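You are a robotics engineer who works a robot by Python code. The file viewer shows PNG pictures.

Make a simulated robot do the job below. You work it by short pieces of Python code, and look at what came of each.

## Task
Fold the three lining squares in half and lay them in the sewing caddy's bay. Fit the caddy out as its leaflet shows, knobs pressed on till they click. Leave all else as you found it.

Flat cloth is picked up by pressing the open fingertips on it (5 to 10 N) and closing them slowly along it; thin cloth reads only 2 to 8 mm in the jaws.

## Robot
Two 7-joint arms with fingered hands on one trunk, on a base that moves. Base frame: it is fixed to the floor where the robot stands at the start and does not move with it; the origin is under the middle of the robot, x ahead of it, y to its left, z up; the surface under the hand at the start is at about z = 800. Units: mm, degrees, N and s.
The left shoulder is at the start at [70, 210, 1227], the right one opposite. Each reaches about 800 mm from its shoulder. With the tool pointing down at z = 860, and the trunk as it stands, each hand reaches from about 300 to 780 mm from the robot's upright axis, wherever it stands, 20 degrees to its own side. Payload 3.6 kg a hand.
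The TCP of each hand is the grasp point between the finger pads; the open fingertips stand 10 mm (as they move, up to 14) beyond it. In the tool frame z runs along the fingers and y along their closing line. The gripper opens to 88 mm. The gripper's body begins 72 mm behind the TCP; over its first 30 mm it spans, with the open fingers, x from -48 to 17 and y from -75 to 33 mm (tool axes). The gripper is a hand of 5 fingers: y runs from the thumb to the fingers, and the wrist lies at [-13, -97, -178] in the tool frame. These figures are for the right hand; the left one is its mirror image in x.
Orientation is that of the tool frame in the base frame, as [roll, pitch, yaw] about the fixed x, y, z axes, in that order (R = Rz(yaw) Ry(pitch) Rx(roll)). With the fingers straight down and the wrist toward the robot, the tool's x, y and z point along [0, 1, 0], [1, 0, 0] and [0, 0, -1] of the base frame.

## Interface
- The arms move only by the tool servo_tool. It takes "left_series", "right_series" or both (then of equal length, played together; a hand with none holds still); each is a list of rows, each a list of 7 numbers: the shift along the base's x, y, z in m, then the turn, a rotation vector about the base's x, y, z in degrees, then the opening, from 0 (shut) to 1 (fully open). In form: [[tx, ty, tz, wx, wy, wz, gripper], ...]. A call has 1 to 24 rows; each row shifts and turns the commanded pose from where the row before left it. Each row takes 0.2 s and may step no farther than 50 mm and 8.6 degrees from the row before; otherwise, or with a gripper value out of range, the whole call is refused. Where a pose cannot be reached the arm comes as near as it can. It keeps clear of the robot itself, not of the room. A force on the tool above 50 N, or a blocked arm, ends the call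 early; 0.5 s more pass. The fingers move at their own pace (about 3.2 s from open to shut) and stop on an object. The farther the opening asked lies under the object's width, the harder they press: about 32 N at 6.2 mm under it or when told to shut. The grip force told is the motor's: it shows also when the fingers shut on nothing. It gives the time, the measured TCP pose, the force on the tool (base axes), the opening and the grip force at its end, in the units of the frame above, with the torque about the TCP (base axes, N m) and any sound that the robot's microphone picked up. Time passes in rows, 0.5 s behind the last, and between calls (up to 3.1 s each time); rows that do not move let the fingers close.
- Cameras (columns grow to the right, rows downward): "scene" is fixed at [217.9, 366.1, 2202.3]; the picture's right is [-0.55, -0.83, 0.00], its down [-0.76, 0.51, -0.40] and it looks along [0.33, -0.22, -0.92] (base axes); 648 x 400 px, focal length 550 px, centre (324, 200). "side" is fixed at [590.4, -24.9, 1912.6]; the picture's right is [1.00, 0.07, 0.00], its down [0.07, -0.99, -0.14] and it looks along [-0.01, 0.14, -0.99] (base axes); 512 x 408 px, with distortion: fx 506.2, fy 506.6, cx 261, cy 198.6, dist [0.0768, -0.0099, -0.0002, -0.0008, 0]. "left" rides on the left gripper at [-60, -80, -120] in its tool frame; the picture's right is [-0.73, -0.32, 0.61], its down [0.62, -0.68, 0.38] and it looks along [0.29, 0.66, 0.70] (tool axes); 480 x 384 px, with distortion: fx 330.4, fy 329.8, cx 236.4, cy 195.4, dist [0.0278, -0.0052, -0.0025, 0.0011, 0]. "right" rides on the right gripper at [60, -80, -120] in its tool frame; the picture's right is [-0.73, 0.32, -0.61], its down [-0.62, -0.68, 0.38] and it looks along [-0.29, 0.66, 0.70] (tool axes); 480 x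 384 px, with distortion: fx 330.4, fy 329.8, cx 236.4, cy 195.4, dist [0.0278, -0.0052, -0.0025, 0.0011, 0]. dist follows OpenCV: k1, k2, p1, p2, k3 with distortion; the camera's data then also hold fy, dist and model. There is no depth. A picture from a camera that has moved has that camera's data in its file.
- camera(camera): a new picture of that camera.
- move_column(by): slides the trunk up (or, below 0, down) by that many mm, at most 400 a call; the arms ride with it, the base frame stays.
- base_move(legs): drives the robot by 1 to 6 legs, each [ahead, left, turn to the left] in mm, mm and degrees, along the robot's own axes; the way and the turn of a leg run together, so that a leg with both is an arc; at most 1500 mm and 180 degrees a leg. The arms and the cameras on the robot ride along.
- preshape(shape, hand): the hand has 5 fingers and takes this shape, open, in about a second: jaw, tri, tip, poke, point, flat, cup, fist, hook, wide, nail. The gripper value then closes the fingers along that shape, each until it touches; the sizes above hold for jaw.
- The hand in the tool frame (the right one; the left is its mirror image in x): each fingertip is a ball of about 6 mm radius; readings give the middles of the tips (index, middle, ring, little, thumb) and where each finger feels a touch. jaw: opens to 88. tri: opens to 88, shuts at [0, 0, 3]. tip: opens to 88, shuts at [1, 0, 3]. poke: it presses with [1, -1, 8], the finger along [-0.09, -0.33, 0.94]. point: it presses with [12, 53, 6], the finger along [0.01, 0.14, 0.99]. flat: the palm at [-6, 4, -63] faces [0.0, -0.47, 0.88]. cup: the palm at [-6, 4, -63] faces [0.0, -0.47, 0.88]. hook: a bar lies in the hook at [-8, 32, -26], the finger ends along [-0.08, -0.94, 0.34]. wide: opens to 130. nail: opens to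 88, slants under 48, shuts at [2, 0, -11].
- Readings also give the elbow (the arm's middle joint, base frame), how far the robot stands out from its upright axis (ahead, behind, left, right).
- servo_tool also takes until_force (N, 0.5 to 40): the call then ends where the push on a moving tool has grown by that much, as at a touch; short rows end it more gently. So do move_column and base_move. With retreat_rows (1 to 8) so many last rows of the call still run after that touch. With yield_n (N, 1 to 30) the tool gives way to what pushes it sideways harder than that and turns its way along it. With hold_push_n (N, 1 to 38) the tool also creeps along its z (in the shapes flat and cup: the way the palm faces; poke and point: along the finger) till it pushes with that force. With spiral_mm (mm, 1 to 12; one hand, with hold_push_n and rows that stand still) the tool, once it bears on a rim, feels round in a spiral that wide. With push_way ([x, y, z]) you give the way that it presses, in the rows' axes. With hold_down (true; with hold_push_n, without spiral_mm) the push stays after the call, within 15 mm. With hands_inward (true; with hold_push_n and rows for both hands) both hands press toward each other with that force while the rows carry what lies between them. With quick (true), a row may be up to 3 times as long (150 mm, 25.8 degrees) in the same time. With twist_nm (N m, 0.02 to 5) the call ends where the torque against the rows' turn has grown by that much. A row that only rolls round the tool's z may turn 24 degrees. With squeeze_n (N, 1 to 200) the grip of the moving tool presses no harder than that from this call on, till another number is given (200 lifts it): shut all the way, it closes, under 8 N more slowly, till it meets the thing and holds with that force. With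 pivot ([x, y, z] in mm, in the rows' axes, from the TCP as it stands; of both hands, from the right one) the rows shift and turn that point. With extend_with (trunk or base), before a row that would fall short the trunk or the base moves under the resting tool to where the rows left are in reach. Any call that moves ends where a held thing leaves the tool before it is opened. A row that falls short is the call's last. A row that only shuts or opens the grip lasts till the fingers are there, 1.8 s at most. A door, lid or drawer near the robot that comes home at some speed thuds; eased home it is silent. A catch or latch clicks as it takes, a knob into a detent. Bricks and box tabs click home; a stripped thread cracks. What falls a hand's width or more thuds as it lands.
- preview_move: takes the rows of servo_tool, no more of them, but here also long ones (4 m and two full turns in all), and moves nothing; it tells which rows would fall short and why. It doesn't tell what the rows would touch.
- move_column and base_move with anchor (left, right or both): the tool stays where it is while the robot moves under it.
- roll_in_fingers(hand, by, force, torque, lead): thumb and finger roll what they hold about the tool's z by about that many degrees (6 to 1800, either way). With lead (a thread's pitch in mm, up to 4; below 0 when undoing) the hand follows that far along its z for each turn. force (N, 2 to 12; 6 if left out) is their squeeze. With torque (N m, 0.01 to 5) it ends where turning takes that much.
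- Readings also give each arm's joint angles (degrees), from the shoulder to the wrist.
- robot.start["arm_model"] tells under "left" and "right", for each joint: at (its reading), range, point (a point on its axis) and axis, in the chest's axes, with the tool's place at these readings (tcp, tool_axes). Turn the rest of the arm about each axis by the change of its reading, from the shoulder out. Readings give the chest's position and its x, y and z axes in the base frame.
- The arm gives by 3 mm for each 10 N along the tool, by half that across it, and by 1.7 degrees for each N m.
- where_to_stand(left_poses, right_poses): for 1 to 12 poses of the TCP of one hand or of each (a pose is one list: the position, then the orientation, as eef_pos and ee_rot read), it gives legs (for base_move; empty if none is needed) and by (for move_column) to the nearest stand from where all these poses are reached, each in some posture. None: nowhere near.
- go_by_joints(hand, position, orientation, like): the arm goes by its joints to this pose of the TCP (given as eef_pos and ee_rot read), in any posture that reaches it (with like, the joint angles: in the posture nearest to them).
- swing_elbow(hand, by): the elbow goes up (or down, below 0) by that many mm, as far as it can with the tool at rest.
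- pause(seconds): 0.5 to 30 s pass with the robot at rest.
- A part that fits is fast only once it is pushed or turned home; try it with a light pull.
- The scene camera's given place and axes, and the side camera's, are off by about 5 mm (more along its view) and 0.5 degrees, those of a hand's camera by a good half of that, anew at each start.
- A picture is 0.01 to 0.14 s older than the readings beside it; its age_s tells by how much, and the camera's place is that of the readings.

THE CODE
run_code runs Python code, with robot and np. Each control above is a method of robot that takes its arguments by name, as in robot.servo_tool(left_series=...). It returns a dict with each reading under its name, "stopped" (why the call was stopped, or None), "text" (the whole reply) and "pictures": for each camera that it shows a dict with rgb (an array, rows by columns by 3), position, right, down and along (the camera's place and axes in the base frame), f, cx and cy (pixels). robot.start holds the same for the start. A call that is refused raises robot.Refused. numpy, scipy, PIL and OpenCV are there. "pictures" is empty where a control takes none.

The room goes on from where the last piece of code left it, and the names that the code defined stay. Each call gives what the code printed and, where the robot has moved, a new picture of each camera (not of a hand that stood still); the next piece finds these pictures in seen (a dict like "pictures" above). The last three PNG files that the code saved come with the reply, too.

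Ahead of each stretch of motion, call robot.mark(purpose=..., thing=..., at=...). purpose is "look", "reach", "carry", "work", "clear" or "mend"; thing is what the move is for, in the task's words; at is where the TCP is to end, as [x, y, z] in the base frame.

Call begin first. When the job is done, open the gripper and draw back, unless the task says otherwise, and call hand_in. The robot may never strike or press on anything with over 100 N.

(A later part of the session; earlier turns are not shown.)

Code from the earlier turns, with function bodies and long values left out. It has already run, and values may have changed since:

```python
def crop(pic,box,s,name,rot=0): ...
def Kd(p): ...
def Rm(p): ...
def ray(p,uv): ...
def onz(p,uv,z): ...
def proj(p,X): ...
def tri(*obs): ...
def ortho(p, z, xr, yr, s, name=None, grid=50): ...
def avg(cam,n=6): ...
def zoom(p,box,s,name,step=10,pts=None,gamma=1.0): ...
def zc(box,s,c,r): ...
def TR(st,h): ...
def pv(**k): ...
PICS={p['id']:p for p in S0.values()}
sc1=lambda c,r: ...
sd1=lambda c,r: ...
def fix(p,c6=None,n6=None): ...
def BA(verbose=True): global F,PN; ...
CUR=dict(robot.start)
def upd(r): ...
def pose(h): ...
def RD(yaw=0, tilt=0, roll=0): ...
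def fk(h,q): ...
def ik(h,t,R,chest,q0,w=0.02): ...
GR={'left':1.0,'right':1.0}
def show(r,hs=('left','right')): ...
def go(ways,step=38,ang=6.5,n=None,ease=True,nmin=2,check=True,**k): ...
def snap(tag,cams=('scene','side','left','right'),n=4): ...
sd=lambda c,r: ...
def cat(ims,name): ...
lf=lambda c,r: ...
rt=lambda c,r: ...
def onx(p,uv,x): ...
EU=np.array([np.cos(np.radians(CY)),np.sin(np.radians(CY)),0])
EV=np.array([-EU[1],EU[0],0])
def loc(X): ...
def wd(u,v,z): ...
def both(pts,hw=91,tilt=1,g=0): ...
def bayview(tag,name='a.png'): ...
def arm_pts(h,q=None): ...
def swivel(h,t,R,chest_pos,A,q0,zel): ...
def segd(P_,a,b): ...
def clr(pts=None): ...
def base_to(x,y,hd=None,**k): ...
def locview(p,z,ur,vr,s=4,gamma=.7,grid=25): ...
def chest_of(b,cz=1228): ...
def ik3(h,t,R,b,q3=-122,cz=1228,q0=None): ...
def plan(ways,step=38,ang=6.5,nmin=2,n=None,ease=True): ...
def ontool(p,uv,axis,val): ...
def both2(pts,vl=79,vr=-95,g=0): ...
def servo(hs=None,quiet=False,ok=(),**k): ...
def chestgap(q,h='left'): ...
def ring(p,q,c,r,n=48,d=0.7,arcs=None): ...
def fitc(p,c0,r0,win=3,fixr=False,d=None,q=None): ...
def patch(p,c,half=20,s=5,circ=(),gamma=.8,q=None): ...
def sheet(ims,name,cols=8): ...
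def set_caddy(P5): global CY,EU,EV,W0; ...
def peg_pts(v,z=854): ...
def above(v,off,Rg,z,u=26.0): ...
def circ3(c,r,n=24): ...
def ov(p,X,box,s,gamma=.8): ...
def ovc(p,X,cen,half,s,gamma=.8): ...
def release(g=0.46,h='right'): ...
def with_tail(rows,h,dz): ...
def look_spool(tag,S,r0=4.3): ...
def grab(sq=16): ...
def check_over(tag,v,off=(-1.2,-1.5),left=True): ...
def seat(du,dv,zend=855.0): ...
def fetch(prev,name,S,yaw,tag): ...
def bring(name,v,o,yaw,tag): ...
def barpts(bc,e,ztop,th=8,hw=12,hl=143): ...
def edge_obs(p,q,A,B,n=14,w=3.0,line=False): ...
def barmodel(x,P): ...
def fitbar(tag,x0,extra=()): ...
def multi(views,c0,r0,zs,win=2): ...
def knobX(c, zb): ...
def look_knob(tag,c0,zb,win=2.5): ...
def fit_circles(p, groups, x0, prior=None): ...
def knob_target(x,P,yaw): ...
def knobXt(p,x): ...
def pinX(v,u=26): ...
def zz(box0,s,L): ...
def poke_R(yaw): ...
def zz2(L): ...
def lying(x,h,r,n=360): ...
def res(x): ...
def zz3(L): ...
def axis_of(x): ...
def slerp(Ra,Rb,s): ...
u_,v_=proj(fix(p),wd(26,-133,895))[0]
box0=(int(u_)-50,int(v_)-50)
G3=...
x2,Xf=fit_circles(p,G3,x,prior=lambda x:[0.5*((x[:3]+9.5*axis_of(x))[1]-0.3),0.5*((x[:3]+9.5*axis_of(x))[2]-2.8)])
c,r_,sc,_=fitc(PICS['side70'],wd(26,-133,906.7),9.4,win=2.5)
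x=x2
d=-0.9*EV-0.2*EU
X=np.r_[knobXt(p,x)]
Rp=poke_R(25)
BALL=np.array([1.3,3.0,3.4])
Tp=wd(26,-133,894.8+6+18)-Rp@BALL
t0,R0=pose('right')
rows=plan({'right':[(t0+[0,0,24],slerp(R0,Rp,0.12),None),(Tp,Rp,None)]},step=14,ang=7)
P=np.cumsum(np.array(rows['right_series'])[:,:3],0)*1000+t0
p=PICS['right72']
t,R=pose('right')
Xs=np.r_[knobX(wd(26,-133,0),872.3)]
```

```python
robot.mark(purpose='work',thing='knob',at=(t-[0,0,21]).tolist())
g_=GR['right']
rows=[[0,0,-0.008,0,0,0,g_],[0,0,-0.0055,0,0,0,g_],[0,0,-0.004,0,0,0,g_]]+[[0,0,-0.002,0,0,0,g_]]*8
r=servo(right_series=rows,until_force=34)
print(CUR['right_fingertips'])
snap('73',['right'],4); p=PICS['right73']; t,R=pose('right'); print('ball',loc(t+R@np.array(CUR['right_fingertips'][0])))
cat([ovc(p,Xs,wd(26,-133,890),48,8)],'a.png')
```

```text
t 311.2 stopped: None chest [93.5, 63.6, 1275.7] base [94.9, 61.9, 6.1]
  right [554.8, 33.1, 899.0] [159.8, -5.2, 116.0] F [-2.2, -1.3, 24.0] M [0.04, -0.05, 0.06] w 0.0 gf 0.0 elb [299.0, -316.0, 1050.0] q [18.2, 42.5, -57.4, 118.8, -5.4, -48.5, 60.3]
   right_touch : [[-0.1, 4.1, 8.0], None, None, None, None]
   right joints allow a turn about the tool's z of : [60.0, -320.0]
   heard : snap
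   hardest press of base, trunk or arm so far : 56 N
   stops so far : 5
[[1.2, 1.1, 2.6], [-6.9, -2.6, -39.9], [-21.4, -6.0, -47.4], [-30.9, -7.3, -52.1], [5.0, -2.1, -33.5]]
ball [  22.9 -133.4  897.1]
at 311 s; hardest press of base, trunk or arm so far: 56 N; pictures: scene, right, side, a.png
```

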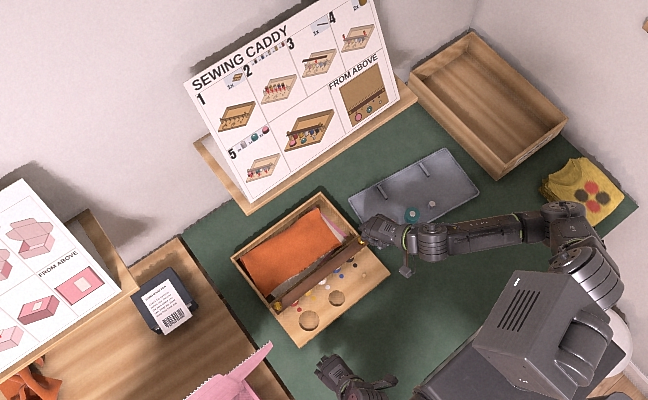

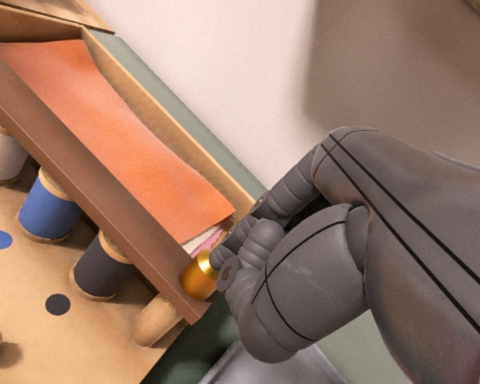

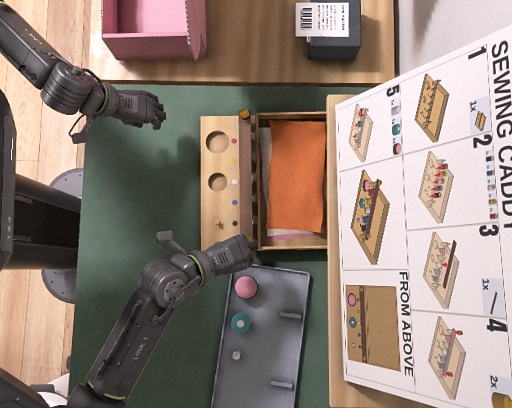

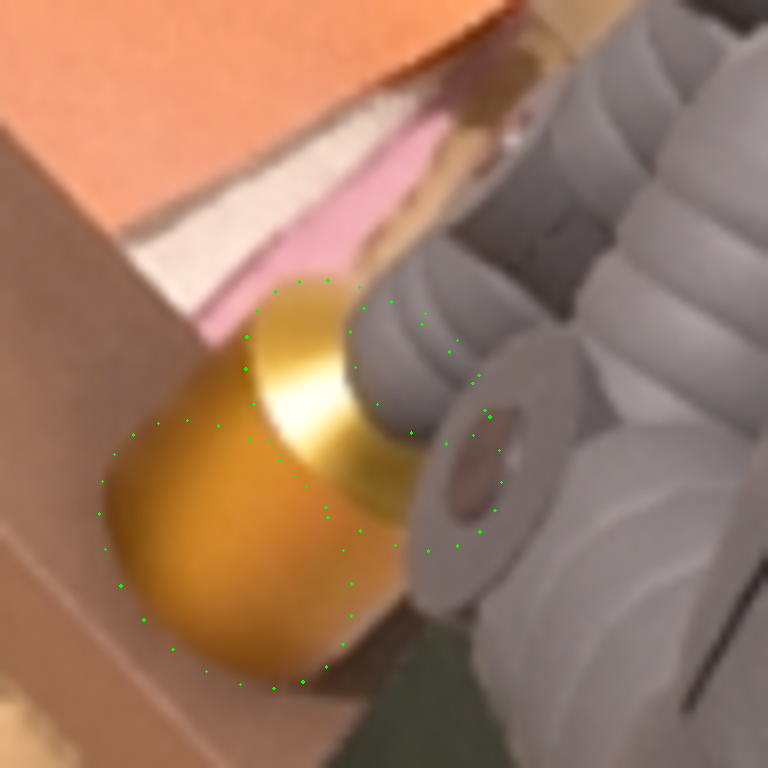

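```python
t0,R0=pose('right'); Rg=RD(15); g=wd(26,-133,885.6)+Rg@np.array([0.3,1.0,0])
robot.mark(purpose='reach',thing='knob',at=g.tolist())
g_=GR['right']
r=servo(right_series=[[0,0,0.011,0,0,0,g_]]+plan({'right':[(t0+[0,0,10],R0,None),(g+[-1.5,0,28],Rg,None)]},step=14)['right_series'],quiet=True)
r=upd(robot.preshape(shape='tri',hand='right')); GR['right']=1.0
r=go({'right':[(g,Rg,0.33)]},n=6,squeeze_n=8)
t,R=pose('right'); print(R.T@(wd(26,-133,883)-t))
grab(8); f0=np.array(CUR['right_force']); z0=pose('right')[0][2]
robot.mark(purpose='work',thing='knob',at=(g+[0,0,2]).tolist())
r=servo(right_series=[[0,0,0.001,0,0,0,0.0]]*2+[[0,0,0,0,0,0,0.0]]*2,until_force=3.5)
print('f0',f0,'dz',pose('right')[0][2]-z0)
snap('74',['right'],4); p=PICS['right74']
cat([ovc(p,Xs,wd(26,-133,885),48,8)],'a.png')
```

```text
t 315.9 stopped: None chest [97.5, 64.0, 1276.0] base [94.9, 61.9, 6.1]
  right [560.2, 36.3, 886.0] [-179.7, -0.2, 105.0] F [0.1, -0.1, 0.8] M [-0.02, 0.06, 0.04] w 28.7 gf 0.1 elb [353.0, -270.0, 1052.0] q [30.8, 33.7, -61.9, 113.3, 12.5, -75.8, 57.5]
   right joints allow a turn about the tool's z of : [10.0, -210.0]
   hardest press of base, trunk or arm so far : 56 N
   stops so far : 5
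[-0.1 -1.2  3. ]
w 11.8 gf 8.6 touch [[6.1, 6.9, 3.7], [-6.4, 6.8, 2.7], None, None, [-0.4, -9.7, 2.3]]
t 319.1 stopped: stopped in row 4 (right hand): the force on the tool changed by as much as was asked; the commanded pose now lies on the row's line, as far along as the tool got chest [98.1, 64.0, 1276.0] base [95.0, 61.9, 6.1]
  right [559.8, 36.2, 885.9] [-179.7, -0.2, 105.0] F [1.3, 0.6, 0.4] M [-0.08, 0.02, -0.01] w 12.0 gf 8.0 elb [353.0, -270.0, 1051.0] q [30.6, 33.7, -61.9, 113.5, 12.4, -75.9, 57.5]
   left_mean force : [-0.3, 0.3, -0.07]
   right_mean force : [1.52, 0.85, -0.9]
   right_touch : [[6.5, 7.1, 3.8], [-5.9, 7.8, 2.7], None, None, [0.0, -9.6, 1.8]]
   right joints allow a turn about the tool's z of : [10.0, -210.0]
   hardest press of base, trunk or arm so far : 56 N
   stops so far : 5
   stopped in row 4 (right hand) : the force on the tool changed by as much as was asked; the commanded pose now lies on the row's line, as far along as the tool got
f0 [0.4 0.7 0.9] dz 0.39999999999997726
at 319 s; hardest press of base, trunk or arm so far: 56 N; pictures: scene, right, side, a.png
```

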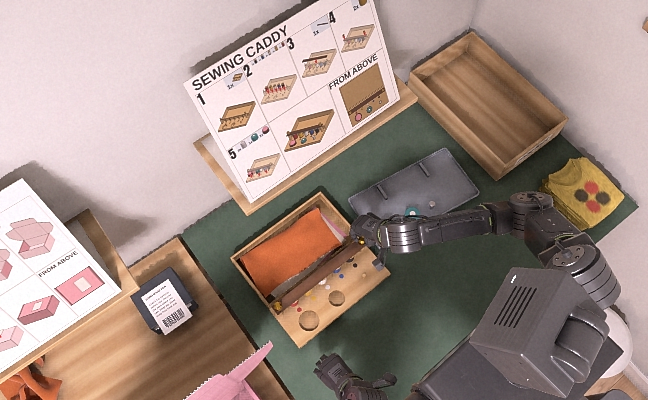

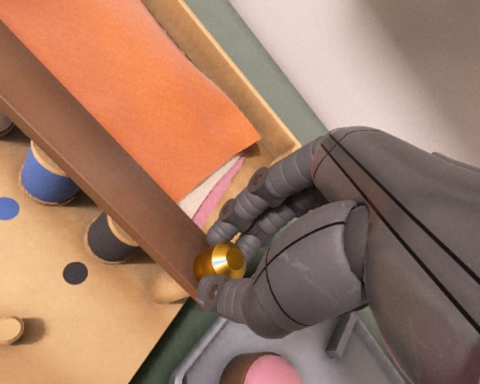

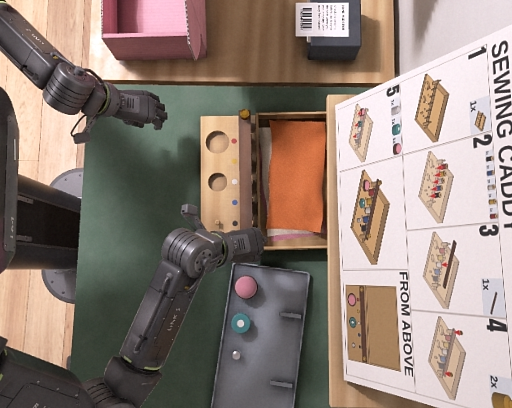

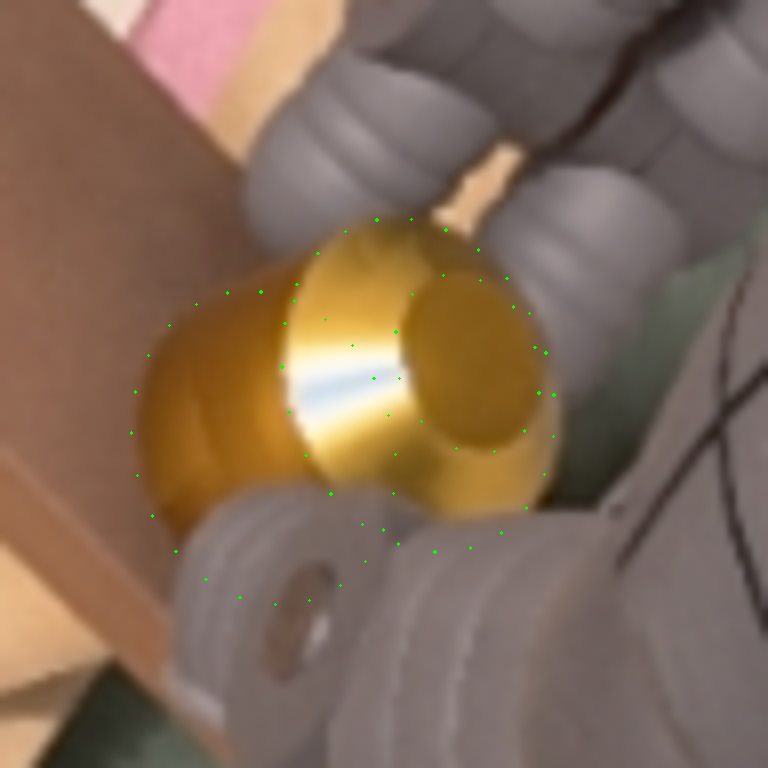

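```python
def vis(c,margin=8,keys=None):
    out=[]
    for k,p in PICS.items():
        if p['cam'] in('left','right') and k[len(p['cam']):][:2].isdigit() and int(''.join(ch for ch in k if ch.isdigit()))>=31:
            uv=proj(fix(p),c)[0]
            if margin<uv[0]<480-margin and margin<uv[1]<384-margin: out.append(k)
    return out
P=wd(-37.8,-92,833); print(vis(P))
print('thimble peg top'); multi(['right33','right45','right70','right71','right46'],P,4.5,[831,832,833,834,835,836],win=2.5)
for nm,v,r0 in(('mid',0,21),('left',92,26)):
    P=wd(-37.8,v,820.7)
    for k in ['left33','right70','right71','side74' if 'side74' in PICS else 'side72']:
        c,r_,sc,_=fitc(PICS[k],P,r0,win=2); print(nm,k,loc(c),round(r_,2),round(sc,1))
print('tape'); multi(['right34','right55','right44','side33'],(558.3,-133.7),19,[832,833,834,835],win=2)
print('pin rim'); multi(['right38','right55','right4','left19'],(563.6,-59),24,[828,830,832,834],win=2)
```

```text
['right31', 'right32', 'right33', 'right70', 'right71', 'right74']
thimble peg top
831 [493.3  70.4] spread [0.9 2.6] r [4.9 4.1 5.5 4.2 4.7] sc [7.  6.3 7.3 6.  6.5]
832 [491.7  73.4] spread [0.2 1. ] r [4.9 5.4 4.2 4.  5.3] sc [7.  6.5 7.2 7.5 6.6]
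833 [491.6  73.2] spread [0.2 0.7] r [4.9 5.3 4.2 4.  5.3] sc [7.  6.5 7.2 7.5 6.6]
834 [491.6  73. ] spread [0.3 0.5] r [4.9 5.3 4.2 3.9 5.3] sc [7.1 6.6 7.2 7.5 6.6]
835 [491.7  72.8] spread [0.4 0.6] r [4.8 5.3 4.1 3.9 4.6] sc [7.1 6.6 7.2 7.6 6.6]
836 [491.5  72.7] spread [0.6 1. ] r [4.8 5.3 4.1 3.9 5.2] sc [7.1 6.6 7.2 7.6 6.7]
mid left33 [-37.9   0.2 820.7] 20.95 8.6
mid right70 [-37.4  -0.5 820.7] 21.01 10.4
mid right71 [-37.5  -0.6 820.7] 20.99 10.4
mid side72 [-37.1  -0.1 820.7] 20.96 11.1
left left33 [-37.8  89.7 820.7] 25.85 7.7
left right70 [-37.5  89.3 820.7] 25.9 9.5
left right71 [-37.6  89.  820.7] 25.78 9.3
left side72 [-37.1  89.7 820.7] 26.09 10.4
tape
832 [ 558.4 -133.9] spread [0.3 0.2] r [19.4 19.6 19.5 19.5] sc [6.7 6.3 4.4 6.8]
833 [ 558.1 -133.7] spread [0.3 0.4] r [19.3 19.5 19.4 19.5] sc [6.7 6.4 4.4 6.8]
834 [ 557.8 -133.6] spread [0.4 0.6] r [19.1 19.4 19.3 19.5] sc [6.7 6.4 4.5 6.8]
835 [ 557.6 -133.3] spread [0.6 0.9] r [19.  19.3 19.1 19.5] sc [6.7 6.4 4.5 6.8]
pin rim
828 [565.2 -59.2] spread [0.2 0.1] r [23.6 24.1 23.3 23.4] sc [9.8 7.9 6.4 7.6]
830 [564.6 -59.1] spread [0.2 0.5] r [23.3 23.8 24.1 24.1] sc [9.8 7.9 6.1 7.5]
832 [563.4 -59.1] spread [0.6 0.4] r [22.9 23.9 23.9 23.9] sc [9.8 7.7 6.1 7.5]
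834 [562.5 -59.4] spread [0.4 0.3] r [22.6 23.7 24.9 23.7] sc [9.8 7.7 6.2 7.5]
at 319 s; hardest press of base, trunk or arm so far: 56 N; pictures: none, as the robot has not moved
```

```python
TH=np.array([554.3,-198.9,0]); TP=np.array([558.2,-133.8,0]); PC=np.array([564.4,-59.1,0])
def cyl(c,lv): return np.concatenate([circ3([c[0],c[1],z],r) for z,r in lv])
ims=[]
Xp=cyl(wd(-37.7,-89.7,0),[(820.7,5),(834.5,4)])
for k in('right70','right45','right33'): ims.append(ovc(PICS[k],Xp,wd(-37.7,-89.7,828),22,10,.8))
Xw=cyl(wd(-37.5,-0.2,0),[(820.7,21),(810.7,21)]); ims.append(ovc(PICS['right71'],Xw,wd(-37.5,0,818),44,5))
Xt=cyl(TH,[(804.5,9),(825.4,8.1)])
for k in('right40','right57'): ims.append(ovc(PICS[k],Xt,TH+[0,0,815],44,5))
Xt=cyl(TP,[(804.5,19.5),(832.5,19.5)])
for k in('right55','right34'): h=55 if k=='right55' else 73; ims.append(ovc(PICS[k],Xt,TP+[0,0,818],h,220/h))
Xt=cyl(PC,[(804.5,24),(830,24)])
for k in('right55','right38'): h=73 if k=='right55' else 88; ims.append(ovc(PICS[k],Xt,PC+[0,0,824],h,220/h))
Xw=cyl(wd(-37.5,89.5,0),[(820.7,26),(810.7,26)]); ims.append(ovc(PICS['left33'],Xw,wd(-37.5,89.5,818),44,5))
sheet(ims,'a.png',4)
```

```text
at 319 s; hardest press of base, trunk or arm so far: 56 N; pictures: a.png
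```

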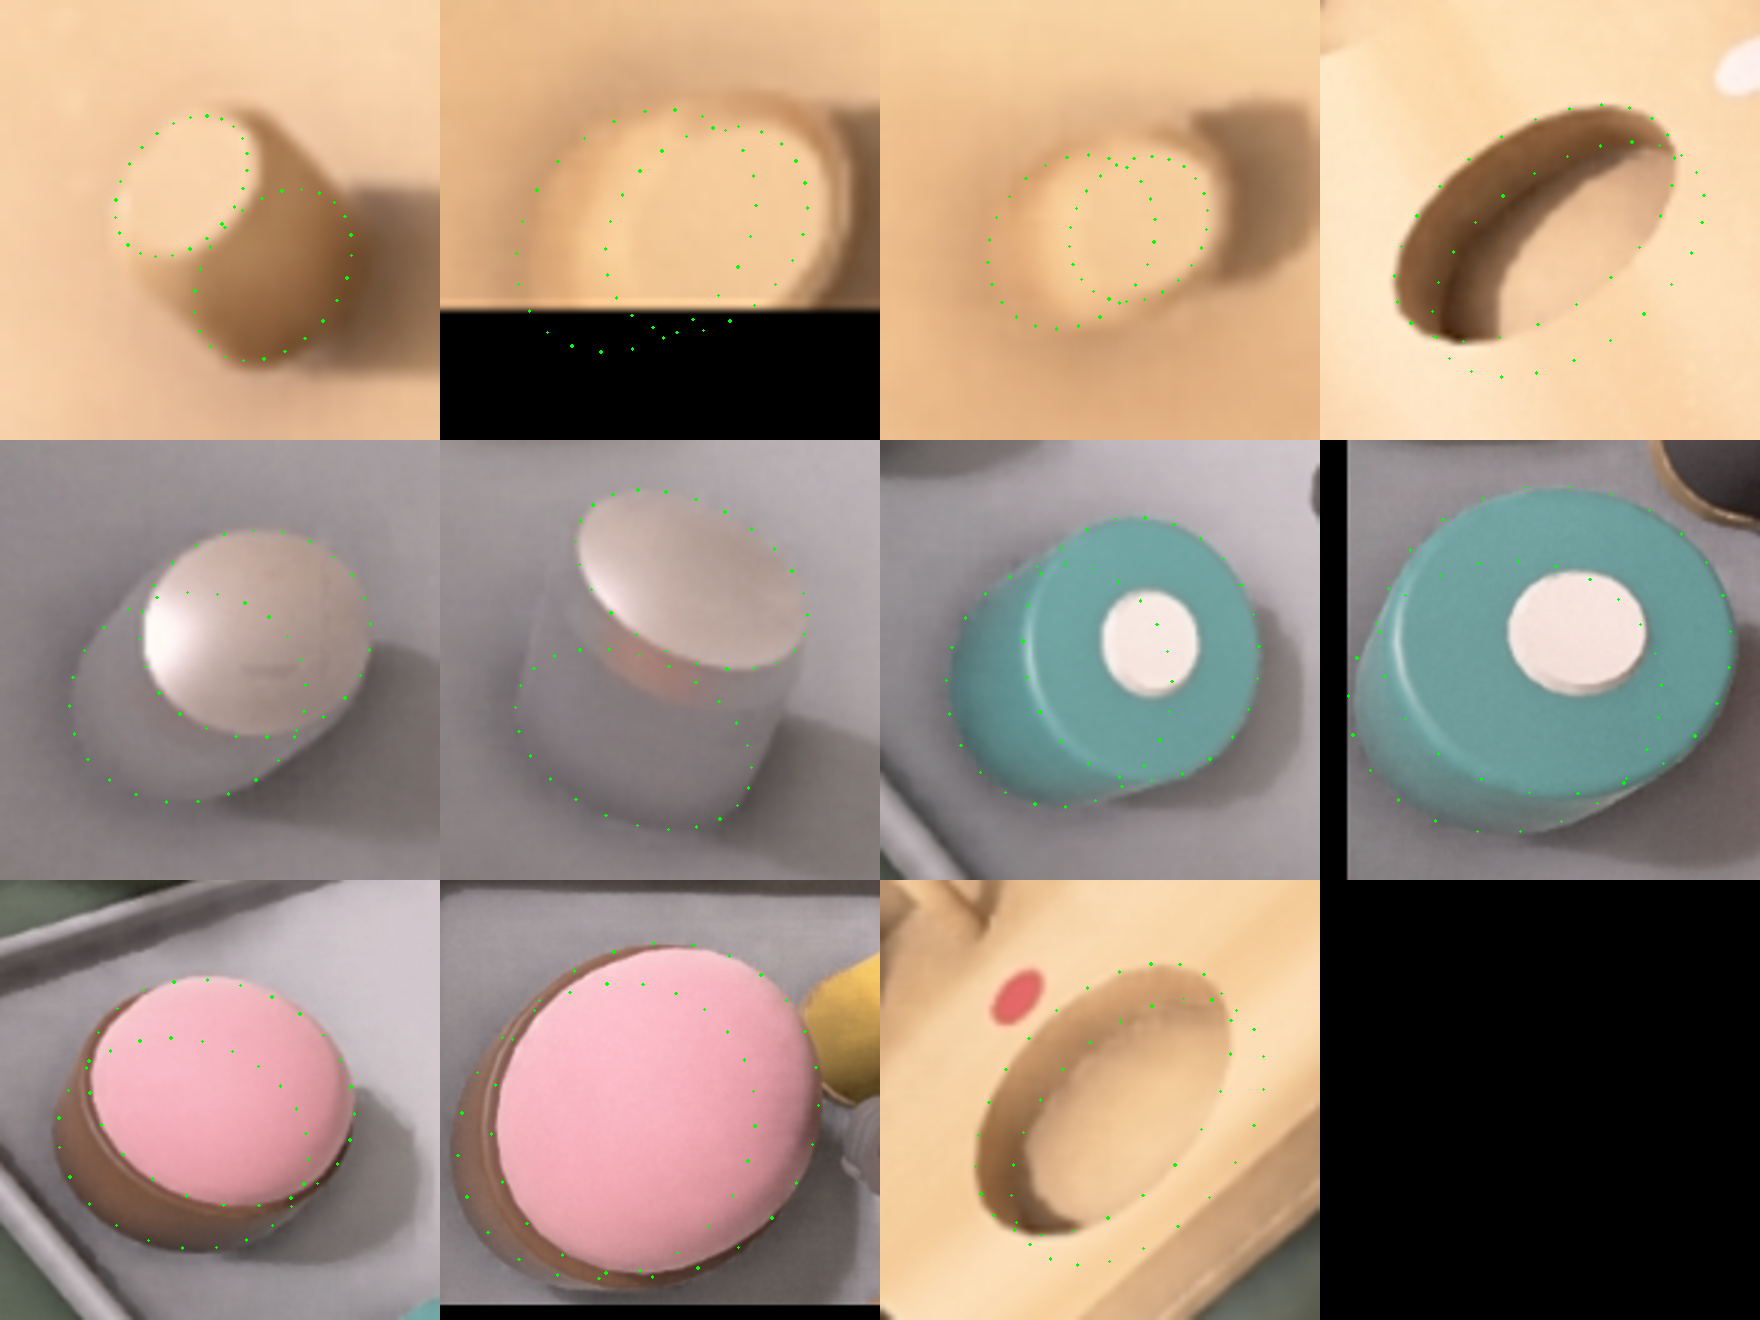

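```python
t0,R0=pose('right'); Rg=RD(18); g=TH+[0.3,0.2,821.8]
robot.mark(purpose='clear',thing='knob',at=(t0+[0,0,28]).tolist())
release(0.36)
robot.mark(purpose='reach',thing='thimble',at=g.tolist())
W={'right':[(t0+[0,0,25],R0,None),(np.array([558,-50,905.]),None,None),(np.array([555,-165,872.]),Rg,None),(g+[0,0,24],Rg,None)]}
rows=with_tail(plan(W,step=36),'right',[-10,-9,-5])
P=np.cumsum(np.array(rows['right_series'])[:,:3],0)*1000+t0; print(P.round(0))
p=robot.preview_move(**rows); assert 'every row is in reach' in p['text'],p['text']
r=servo(**rows)
def look_cyl(tag,c0,lv,ifit,half=48,s=8,win=2.5):
    snap(tag,['right'],4); p=PICS['right'+tag]; t,R=pose('right')
    c,r_,sc,_=fitc(p,[c0[0],c0[1],lv[ifit][0]],lv[ifit][1],win=win); o=R.T@(c-t); print('top',c,round(r_,2),round(sc,1),'in tool',o,'loc',loc(c))
    cat([zoom(p,(0,0,480,384),2,None,step=0),ovc(p,cyl(c,lv),c-[0,0,10],half,s)],'a.png'); return c,o
c,o=look_cyl('75',TH,[(804.5,9),(825.4,8.1)],1)
```

```text
[[ 560.   36.  908.]
 [ 560.   20.  909.]
 [ 559.  -22.  907.]
 [ 558.  -60.  903.]
 [ 557.  -94.  896.]
 [ 556. -128.  886.]
 [ 555. -159.  874.]
 [ 555. -187.  856.]
 [ 555. -199.  845.]
 [ 555. -199.  835.]
 [ 555. -199.  826.]
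 [ 555. -199.  821.]]
t 323.8 stopped: None chest [97.2, 62.9, 1275.0] base [94.9, 61.9, 6.1]
  right [554.0, -199.3, 820.9] [-179.9, -0.2, 107.8] F [-0.2, 0.3, 0.6] M [-0.07, 0.01, 0.01] w 31.6 gf 0.1 elb [271.0, -405.0, 1145.0] q [15.4, 67.4, -55.0, 106.6, 24.3, -33.4, 48.6]
   right joints allow a turn about the tool's z of : [50.0, -20.0]
   hardest press of base, trunk or arm so far : 56 N
   stops so far : 5
top [ 554.4 -199.   825.4] 8.06 7.6 in tool [ 0.2  0.4 -4.5] loc [   0.  -366.5  825.4]
at 324 s; hardest press of base, trunk or arm so far: 56 N; pictures: scene, right, side, a.png
```

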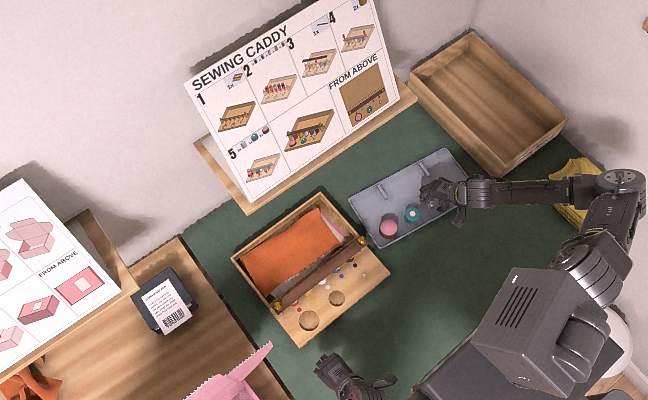

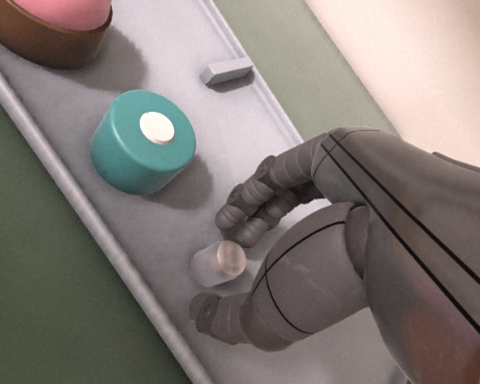

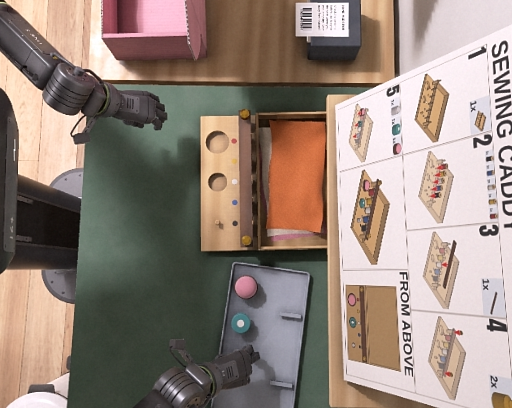

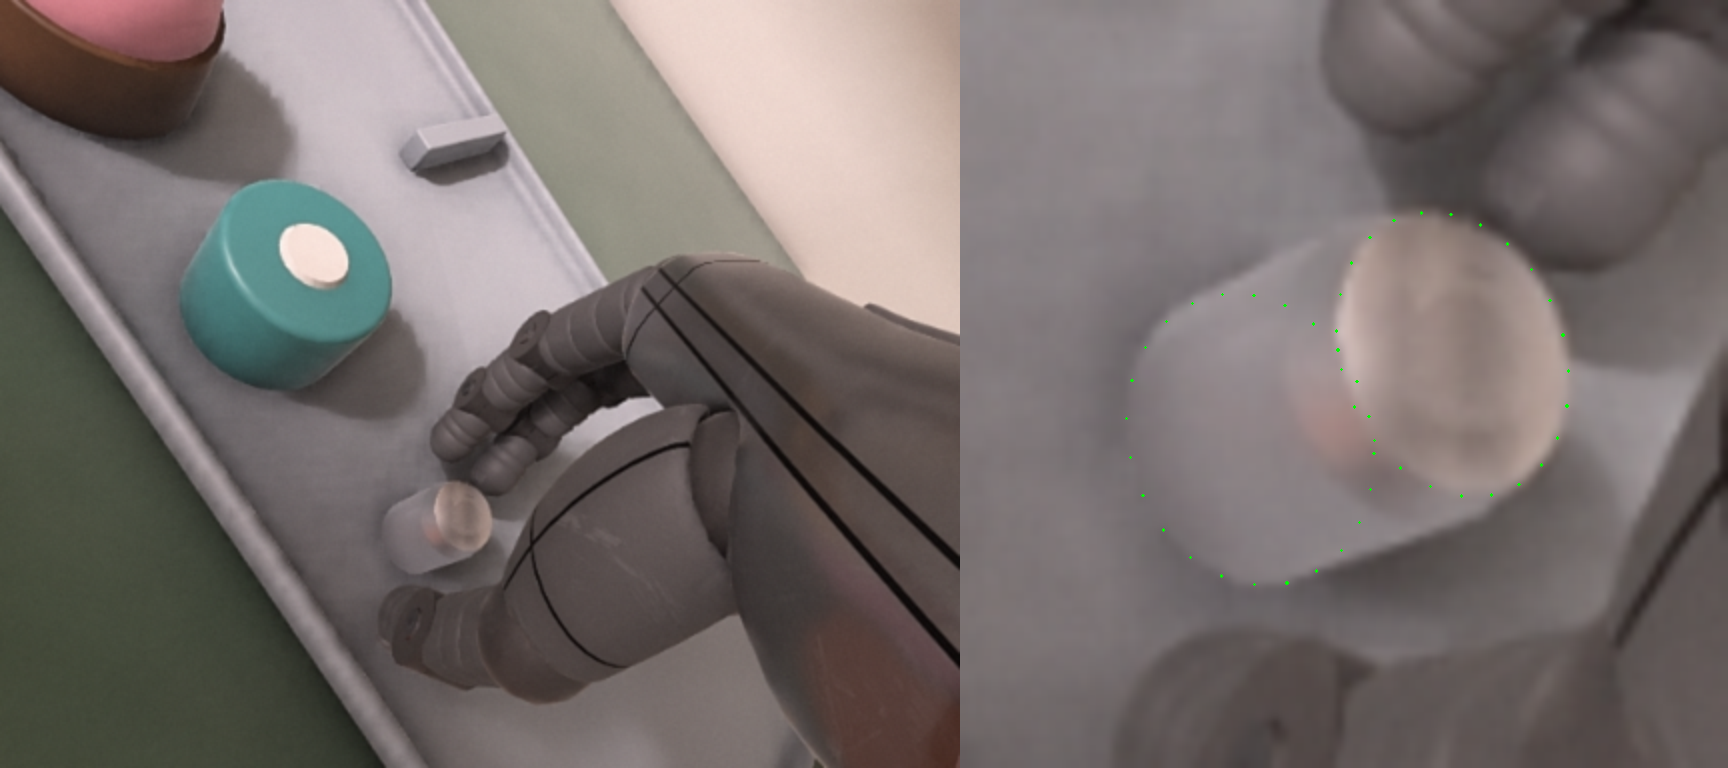

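```python
grab(5); print(CUR['right_fingertips'])
c,o=look_cyl('76',TH,[(804.5,9),(825.4,8.1)],1)
```

```text
w 9.1 gf 5.0 touch [[5.9, 5.4, 3.1], [-4.2, 7.7, 3.1], None, None, [0.0, -9.6, 2.3]]
[[7.9, 8.2, 3.0], [-7.1, 10.9, 4.3], [-20.2, -5.8, -50.9], [-30.1, -7.3, -56.0], [0.2, -12.8, 2.0]]
top [ 554.3 -200.5  825.4] 7.72 6.9 in tool [-1.2 -0.1 -4.2] loc [  -0.1 -368.   825.4]
at 326 s; hardest press of base, trunk or arm so far: 56 N; pictures: scene, right, side, a.png
```

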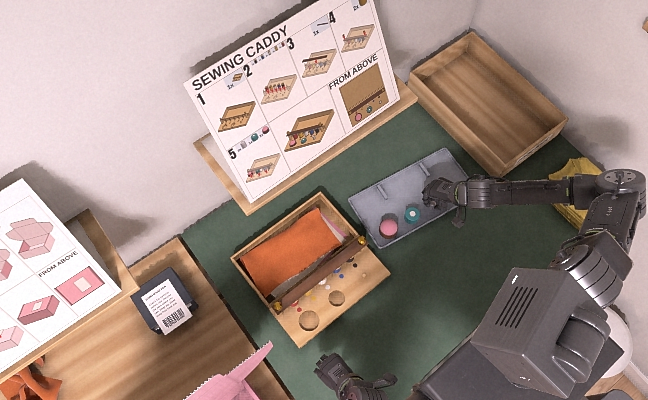

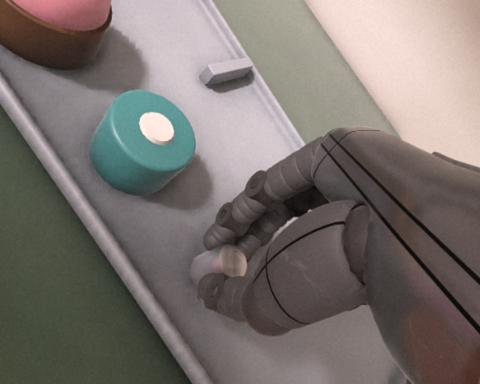

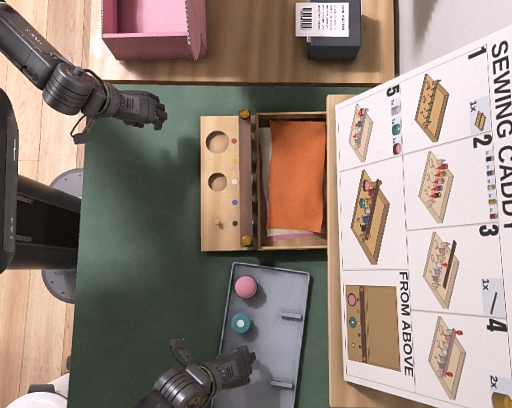

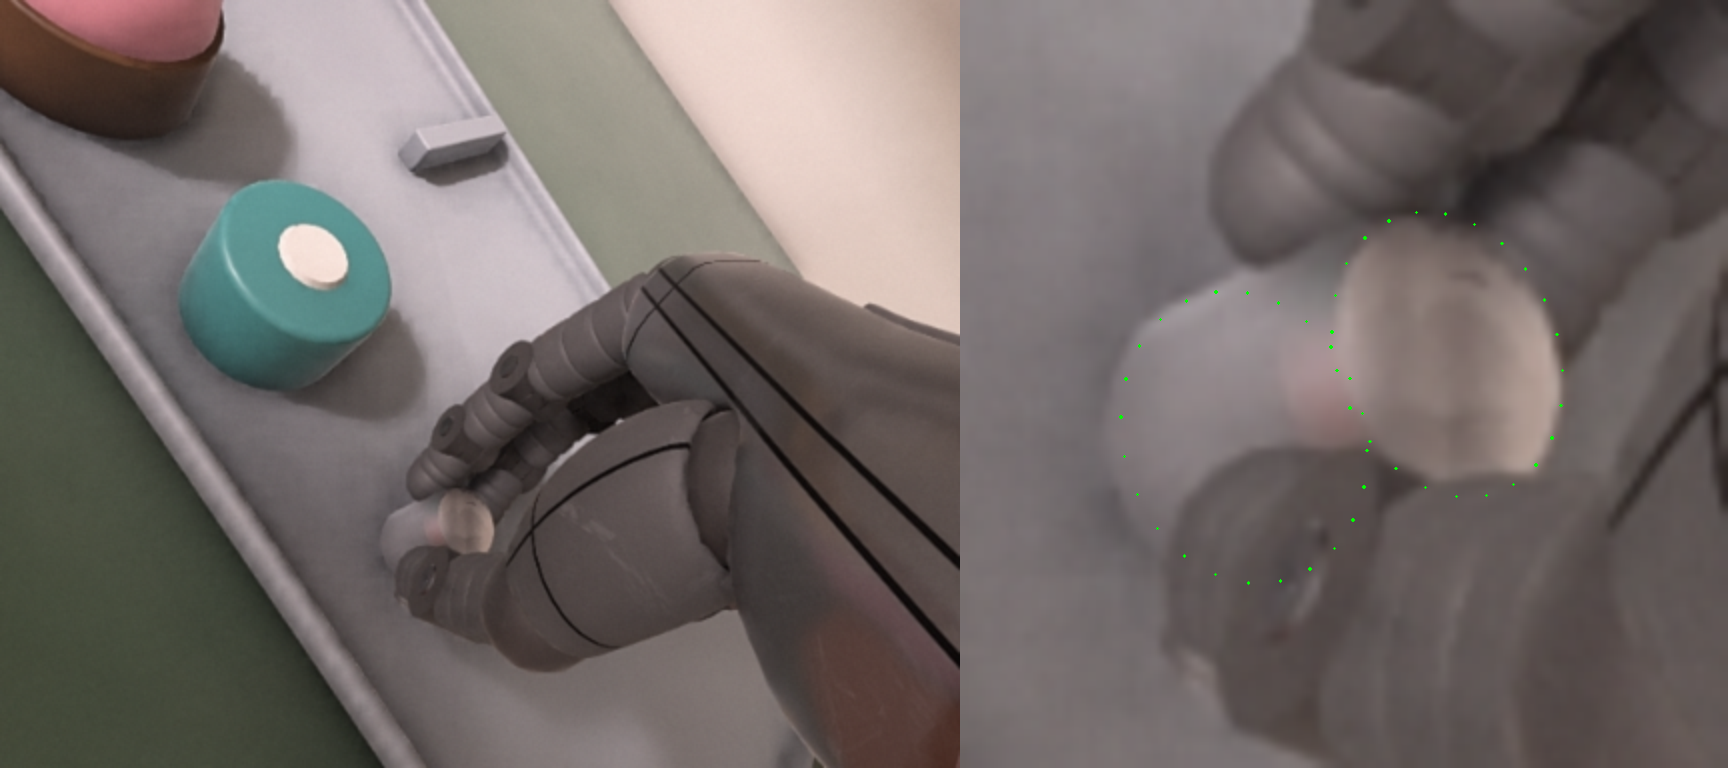

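```python
t0,R0=pose('right'); x=np.array([-0.3,-0.7,16.6,0,0.]); T,Rg=knob_target(x,wd(-37.5,-89.7,841),28)
robot.mark(purpose='carry',thing='thimble',at=(T-[0,0,20]).tolist())
W={'right':[(t0+[0,0,32],R0,None),(np.array([520,-130,873.]),None,None),(np.array([489,20,872.]),Rg,None),(T,Rg,None)]}
rows=plan(W,step=32)
P=np.cumsum(np.array(rows['right_series'])[:,:3],0)*1000+t0; print(P.round(0))
p=robot.preview_move(**rows); assert 'every row is in reach' in p['text'],p['text']
r=servo(**rows); print(CUR['right_fingertips'])
snap('77',['right','side'],5); p=PICS['right77']; t,R=pose('right'); f=t+R@x[:3]; print('foot',loc(f))
c,r_,sc,_=fitc(p,f+[0,0,20.9],8.0,win=2.5); print('top',loc(c),r_)
X=np.r_[cyl(f,[(f[2],9)]),cyl(c,[(c[2],8.1)]),cyl(wd(-37.5,-89.7,0),[(820.7,5.3),(835.5,4.2)])]
cat([zoom(p,(0,0,480,384),2,None,step=0),ovc(p,X,f,48,8)],'a.png')
```

```text
[[ 554. -199.  840.]
 [ 552. -196.  859.]
 [ 538. -171.  868.]
 [ 523. -138.  873.]
 [ 514. -110.  873.]
 [ 506.  -82.  873.]
 [ 498.  -53.  873.]
 [ 493.  -24.  873.]
 [ 489.    5.  872.]
 [ 489.   33.  871.]
 [ 491.   61.  862.]
 [ 492.   74.  858.]]
t 329.2 stopped: None chest [97.2, 64.2, 1276.3] base [94.9, 61.9, 6.1]
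  right [492.6, 74.6, 857.9] [180.0, 0.1, 118.2] F [-0.5, 0.0, 0.4] M [-0.02, -0.06, -0.01] w 9.2 gf 5.5 elb [323.0, -261.0, 1028.0] q [23.5, 31.4, -65.9, 116.8, 6.3, -71.5, 50.4]
   right_touch : [[4.9, 5.2, 3.0], [-3.9, 6.9, 3.2], None, None, [-0.8, -9.3, 2.7]]
   right joints allow a turn about the tool's z of : [10.0, -230.0]
   hardest press of base, trunk or arm so far : 56 N
   stops so far : 5
[[7.9, 8.2, 3.0], [-7.4, 10.0, 2.6], [-20.3, -4.9, -53.5], [-31.4, -5.6, -58.6], [0.2, -12.8, 2.0]]
foot [-37.2 -89.  841.3]
top [-36.9 -89.7 862.2] 7.923376330328233
at 329 s; hardest press of base, trunk or arm so far: 56 N; pictures: scene, right, side, a.png
```

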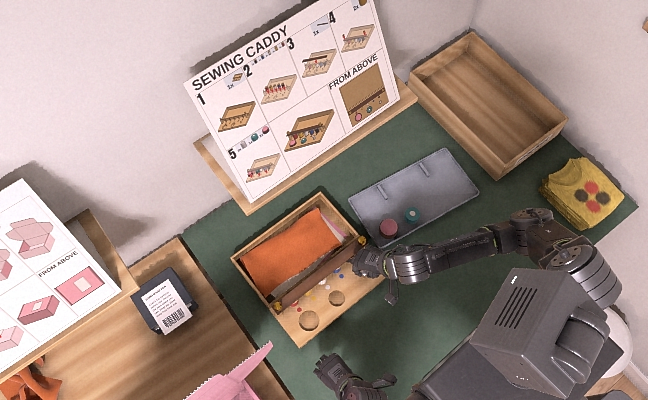

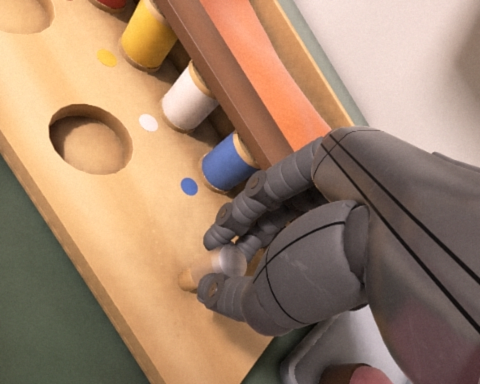

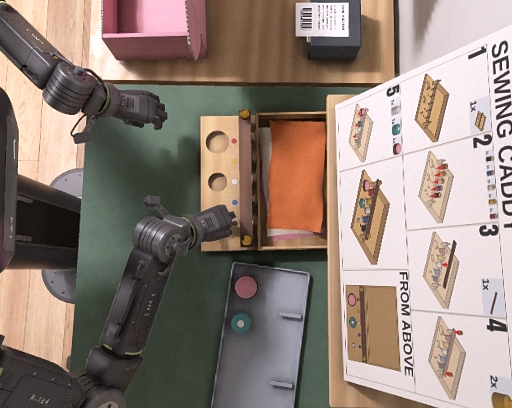

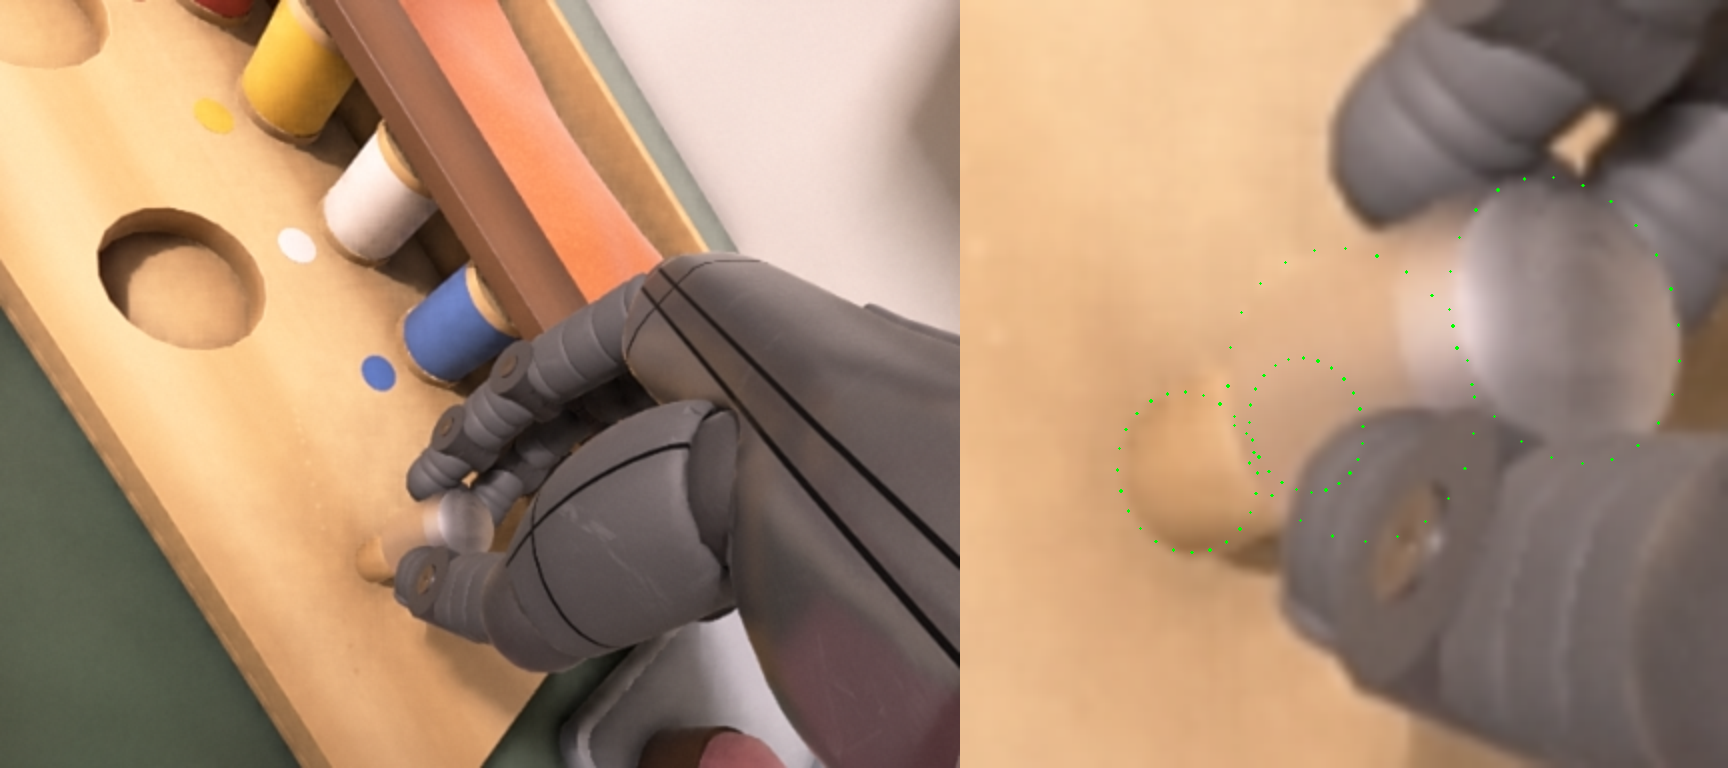

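```python
d=-0.3*EU-0.5*EV
rows=[[d[0]/1000,d[1]/1000,-0.003,0,0,0,0.0]]+[[0,0,-0.004,0,0,0,0.0]]*4+[[0,0,-0.002,0,0,0,0.0]]
r=servo(right_series=rows,until_force=3)
snap('78',['right'],4); p=PICS['right78']; t,R=pose('right'); f=t+R@x[:3]; print('foot',loc(f))
X=cyl(wd(-37.5,-89.7,0),[(820.7,9),(841.6,8.1)])
cat([zoom(p,(0,0,480,384),2,None,step=0),ovc(p,X,f+[0,0,10],48,8)],'a.png')
```

```text
t 331.0 stopped: None chest [97.1, 64.1, 1276.3] base [94.9, 61.9, 6.1]
  right [492.6, 73.0, 837.0] [180.0, 0.1, 118.2] F [0.6, 1.0, 2.6] M [-0.17, 0.08, -0.01] w 8.3 gf 4.8 elb [317.0, -261.0, 1025.0] q [22.0, 31.2, -66.4, 113.5, 4.5, -67.8, 50.7]
   right_touch : [[4.9, 4.9, 4.4], [-3.8, 7.0, 3.1], None, None, [0.0, -9.2, 2.2]]
   right joints allow a turn about the tool's z of : [20.0, -230.0]
   hardest press of base, trunk or arm so far : 56 N
   stops so far : 5
foot [-37.3 -90.6 820.4]
at 331 s; hardest press of base, trunk or arm so far: 56 N; pictures: scene, right, side, a.png
```

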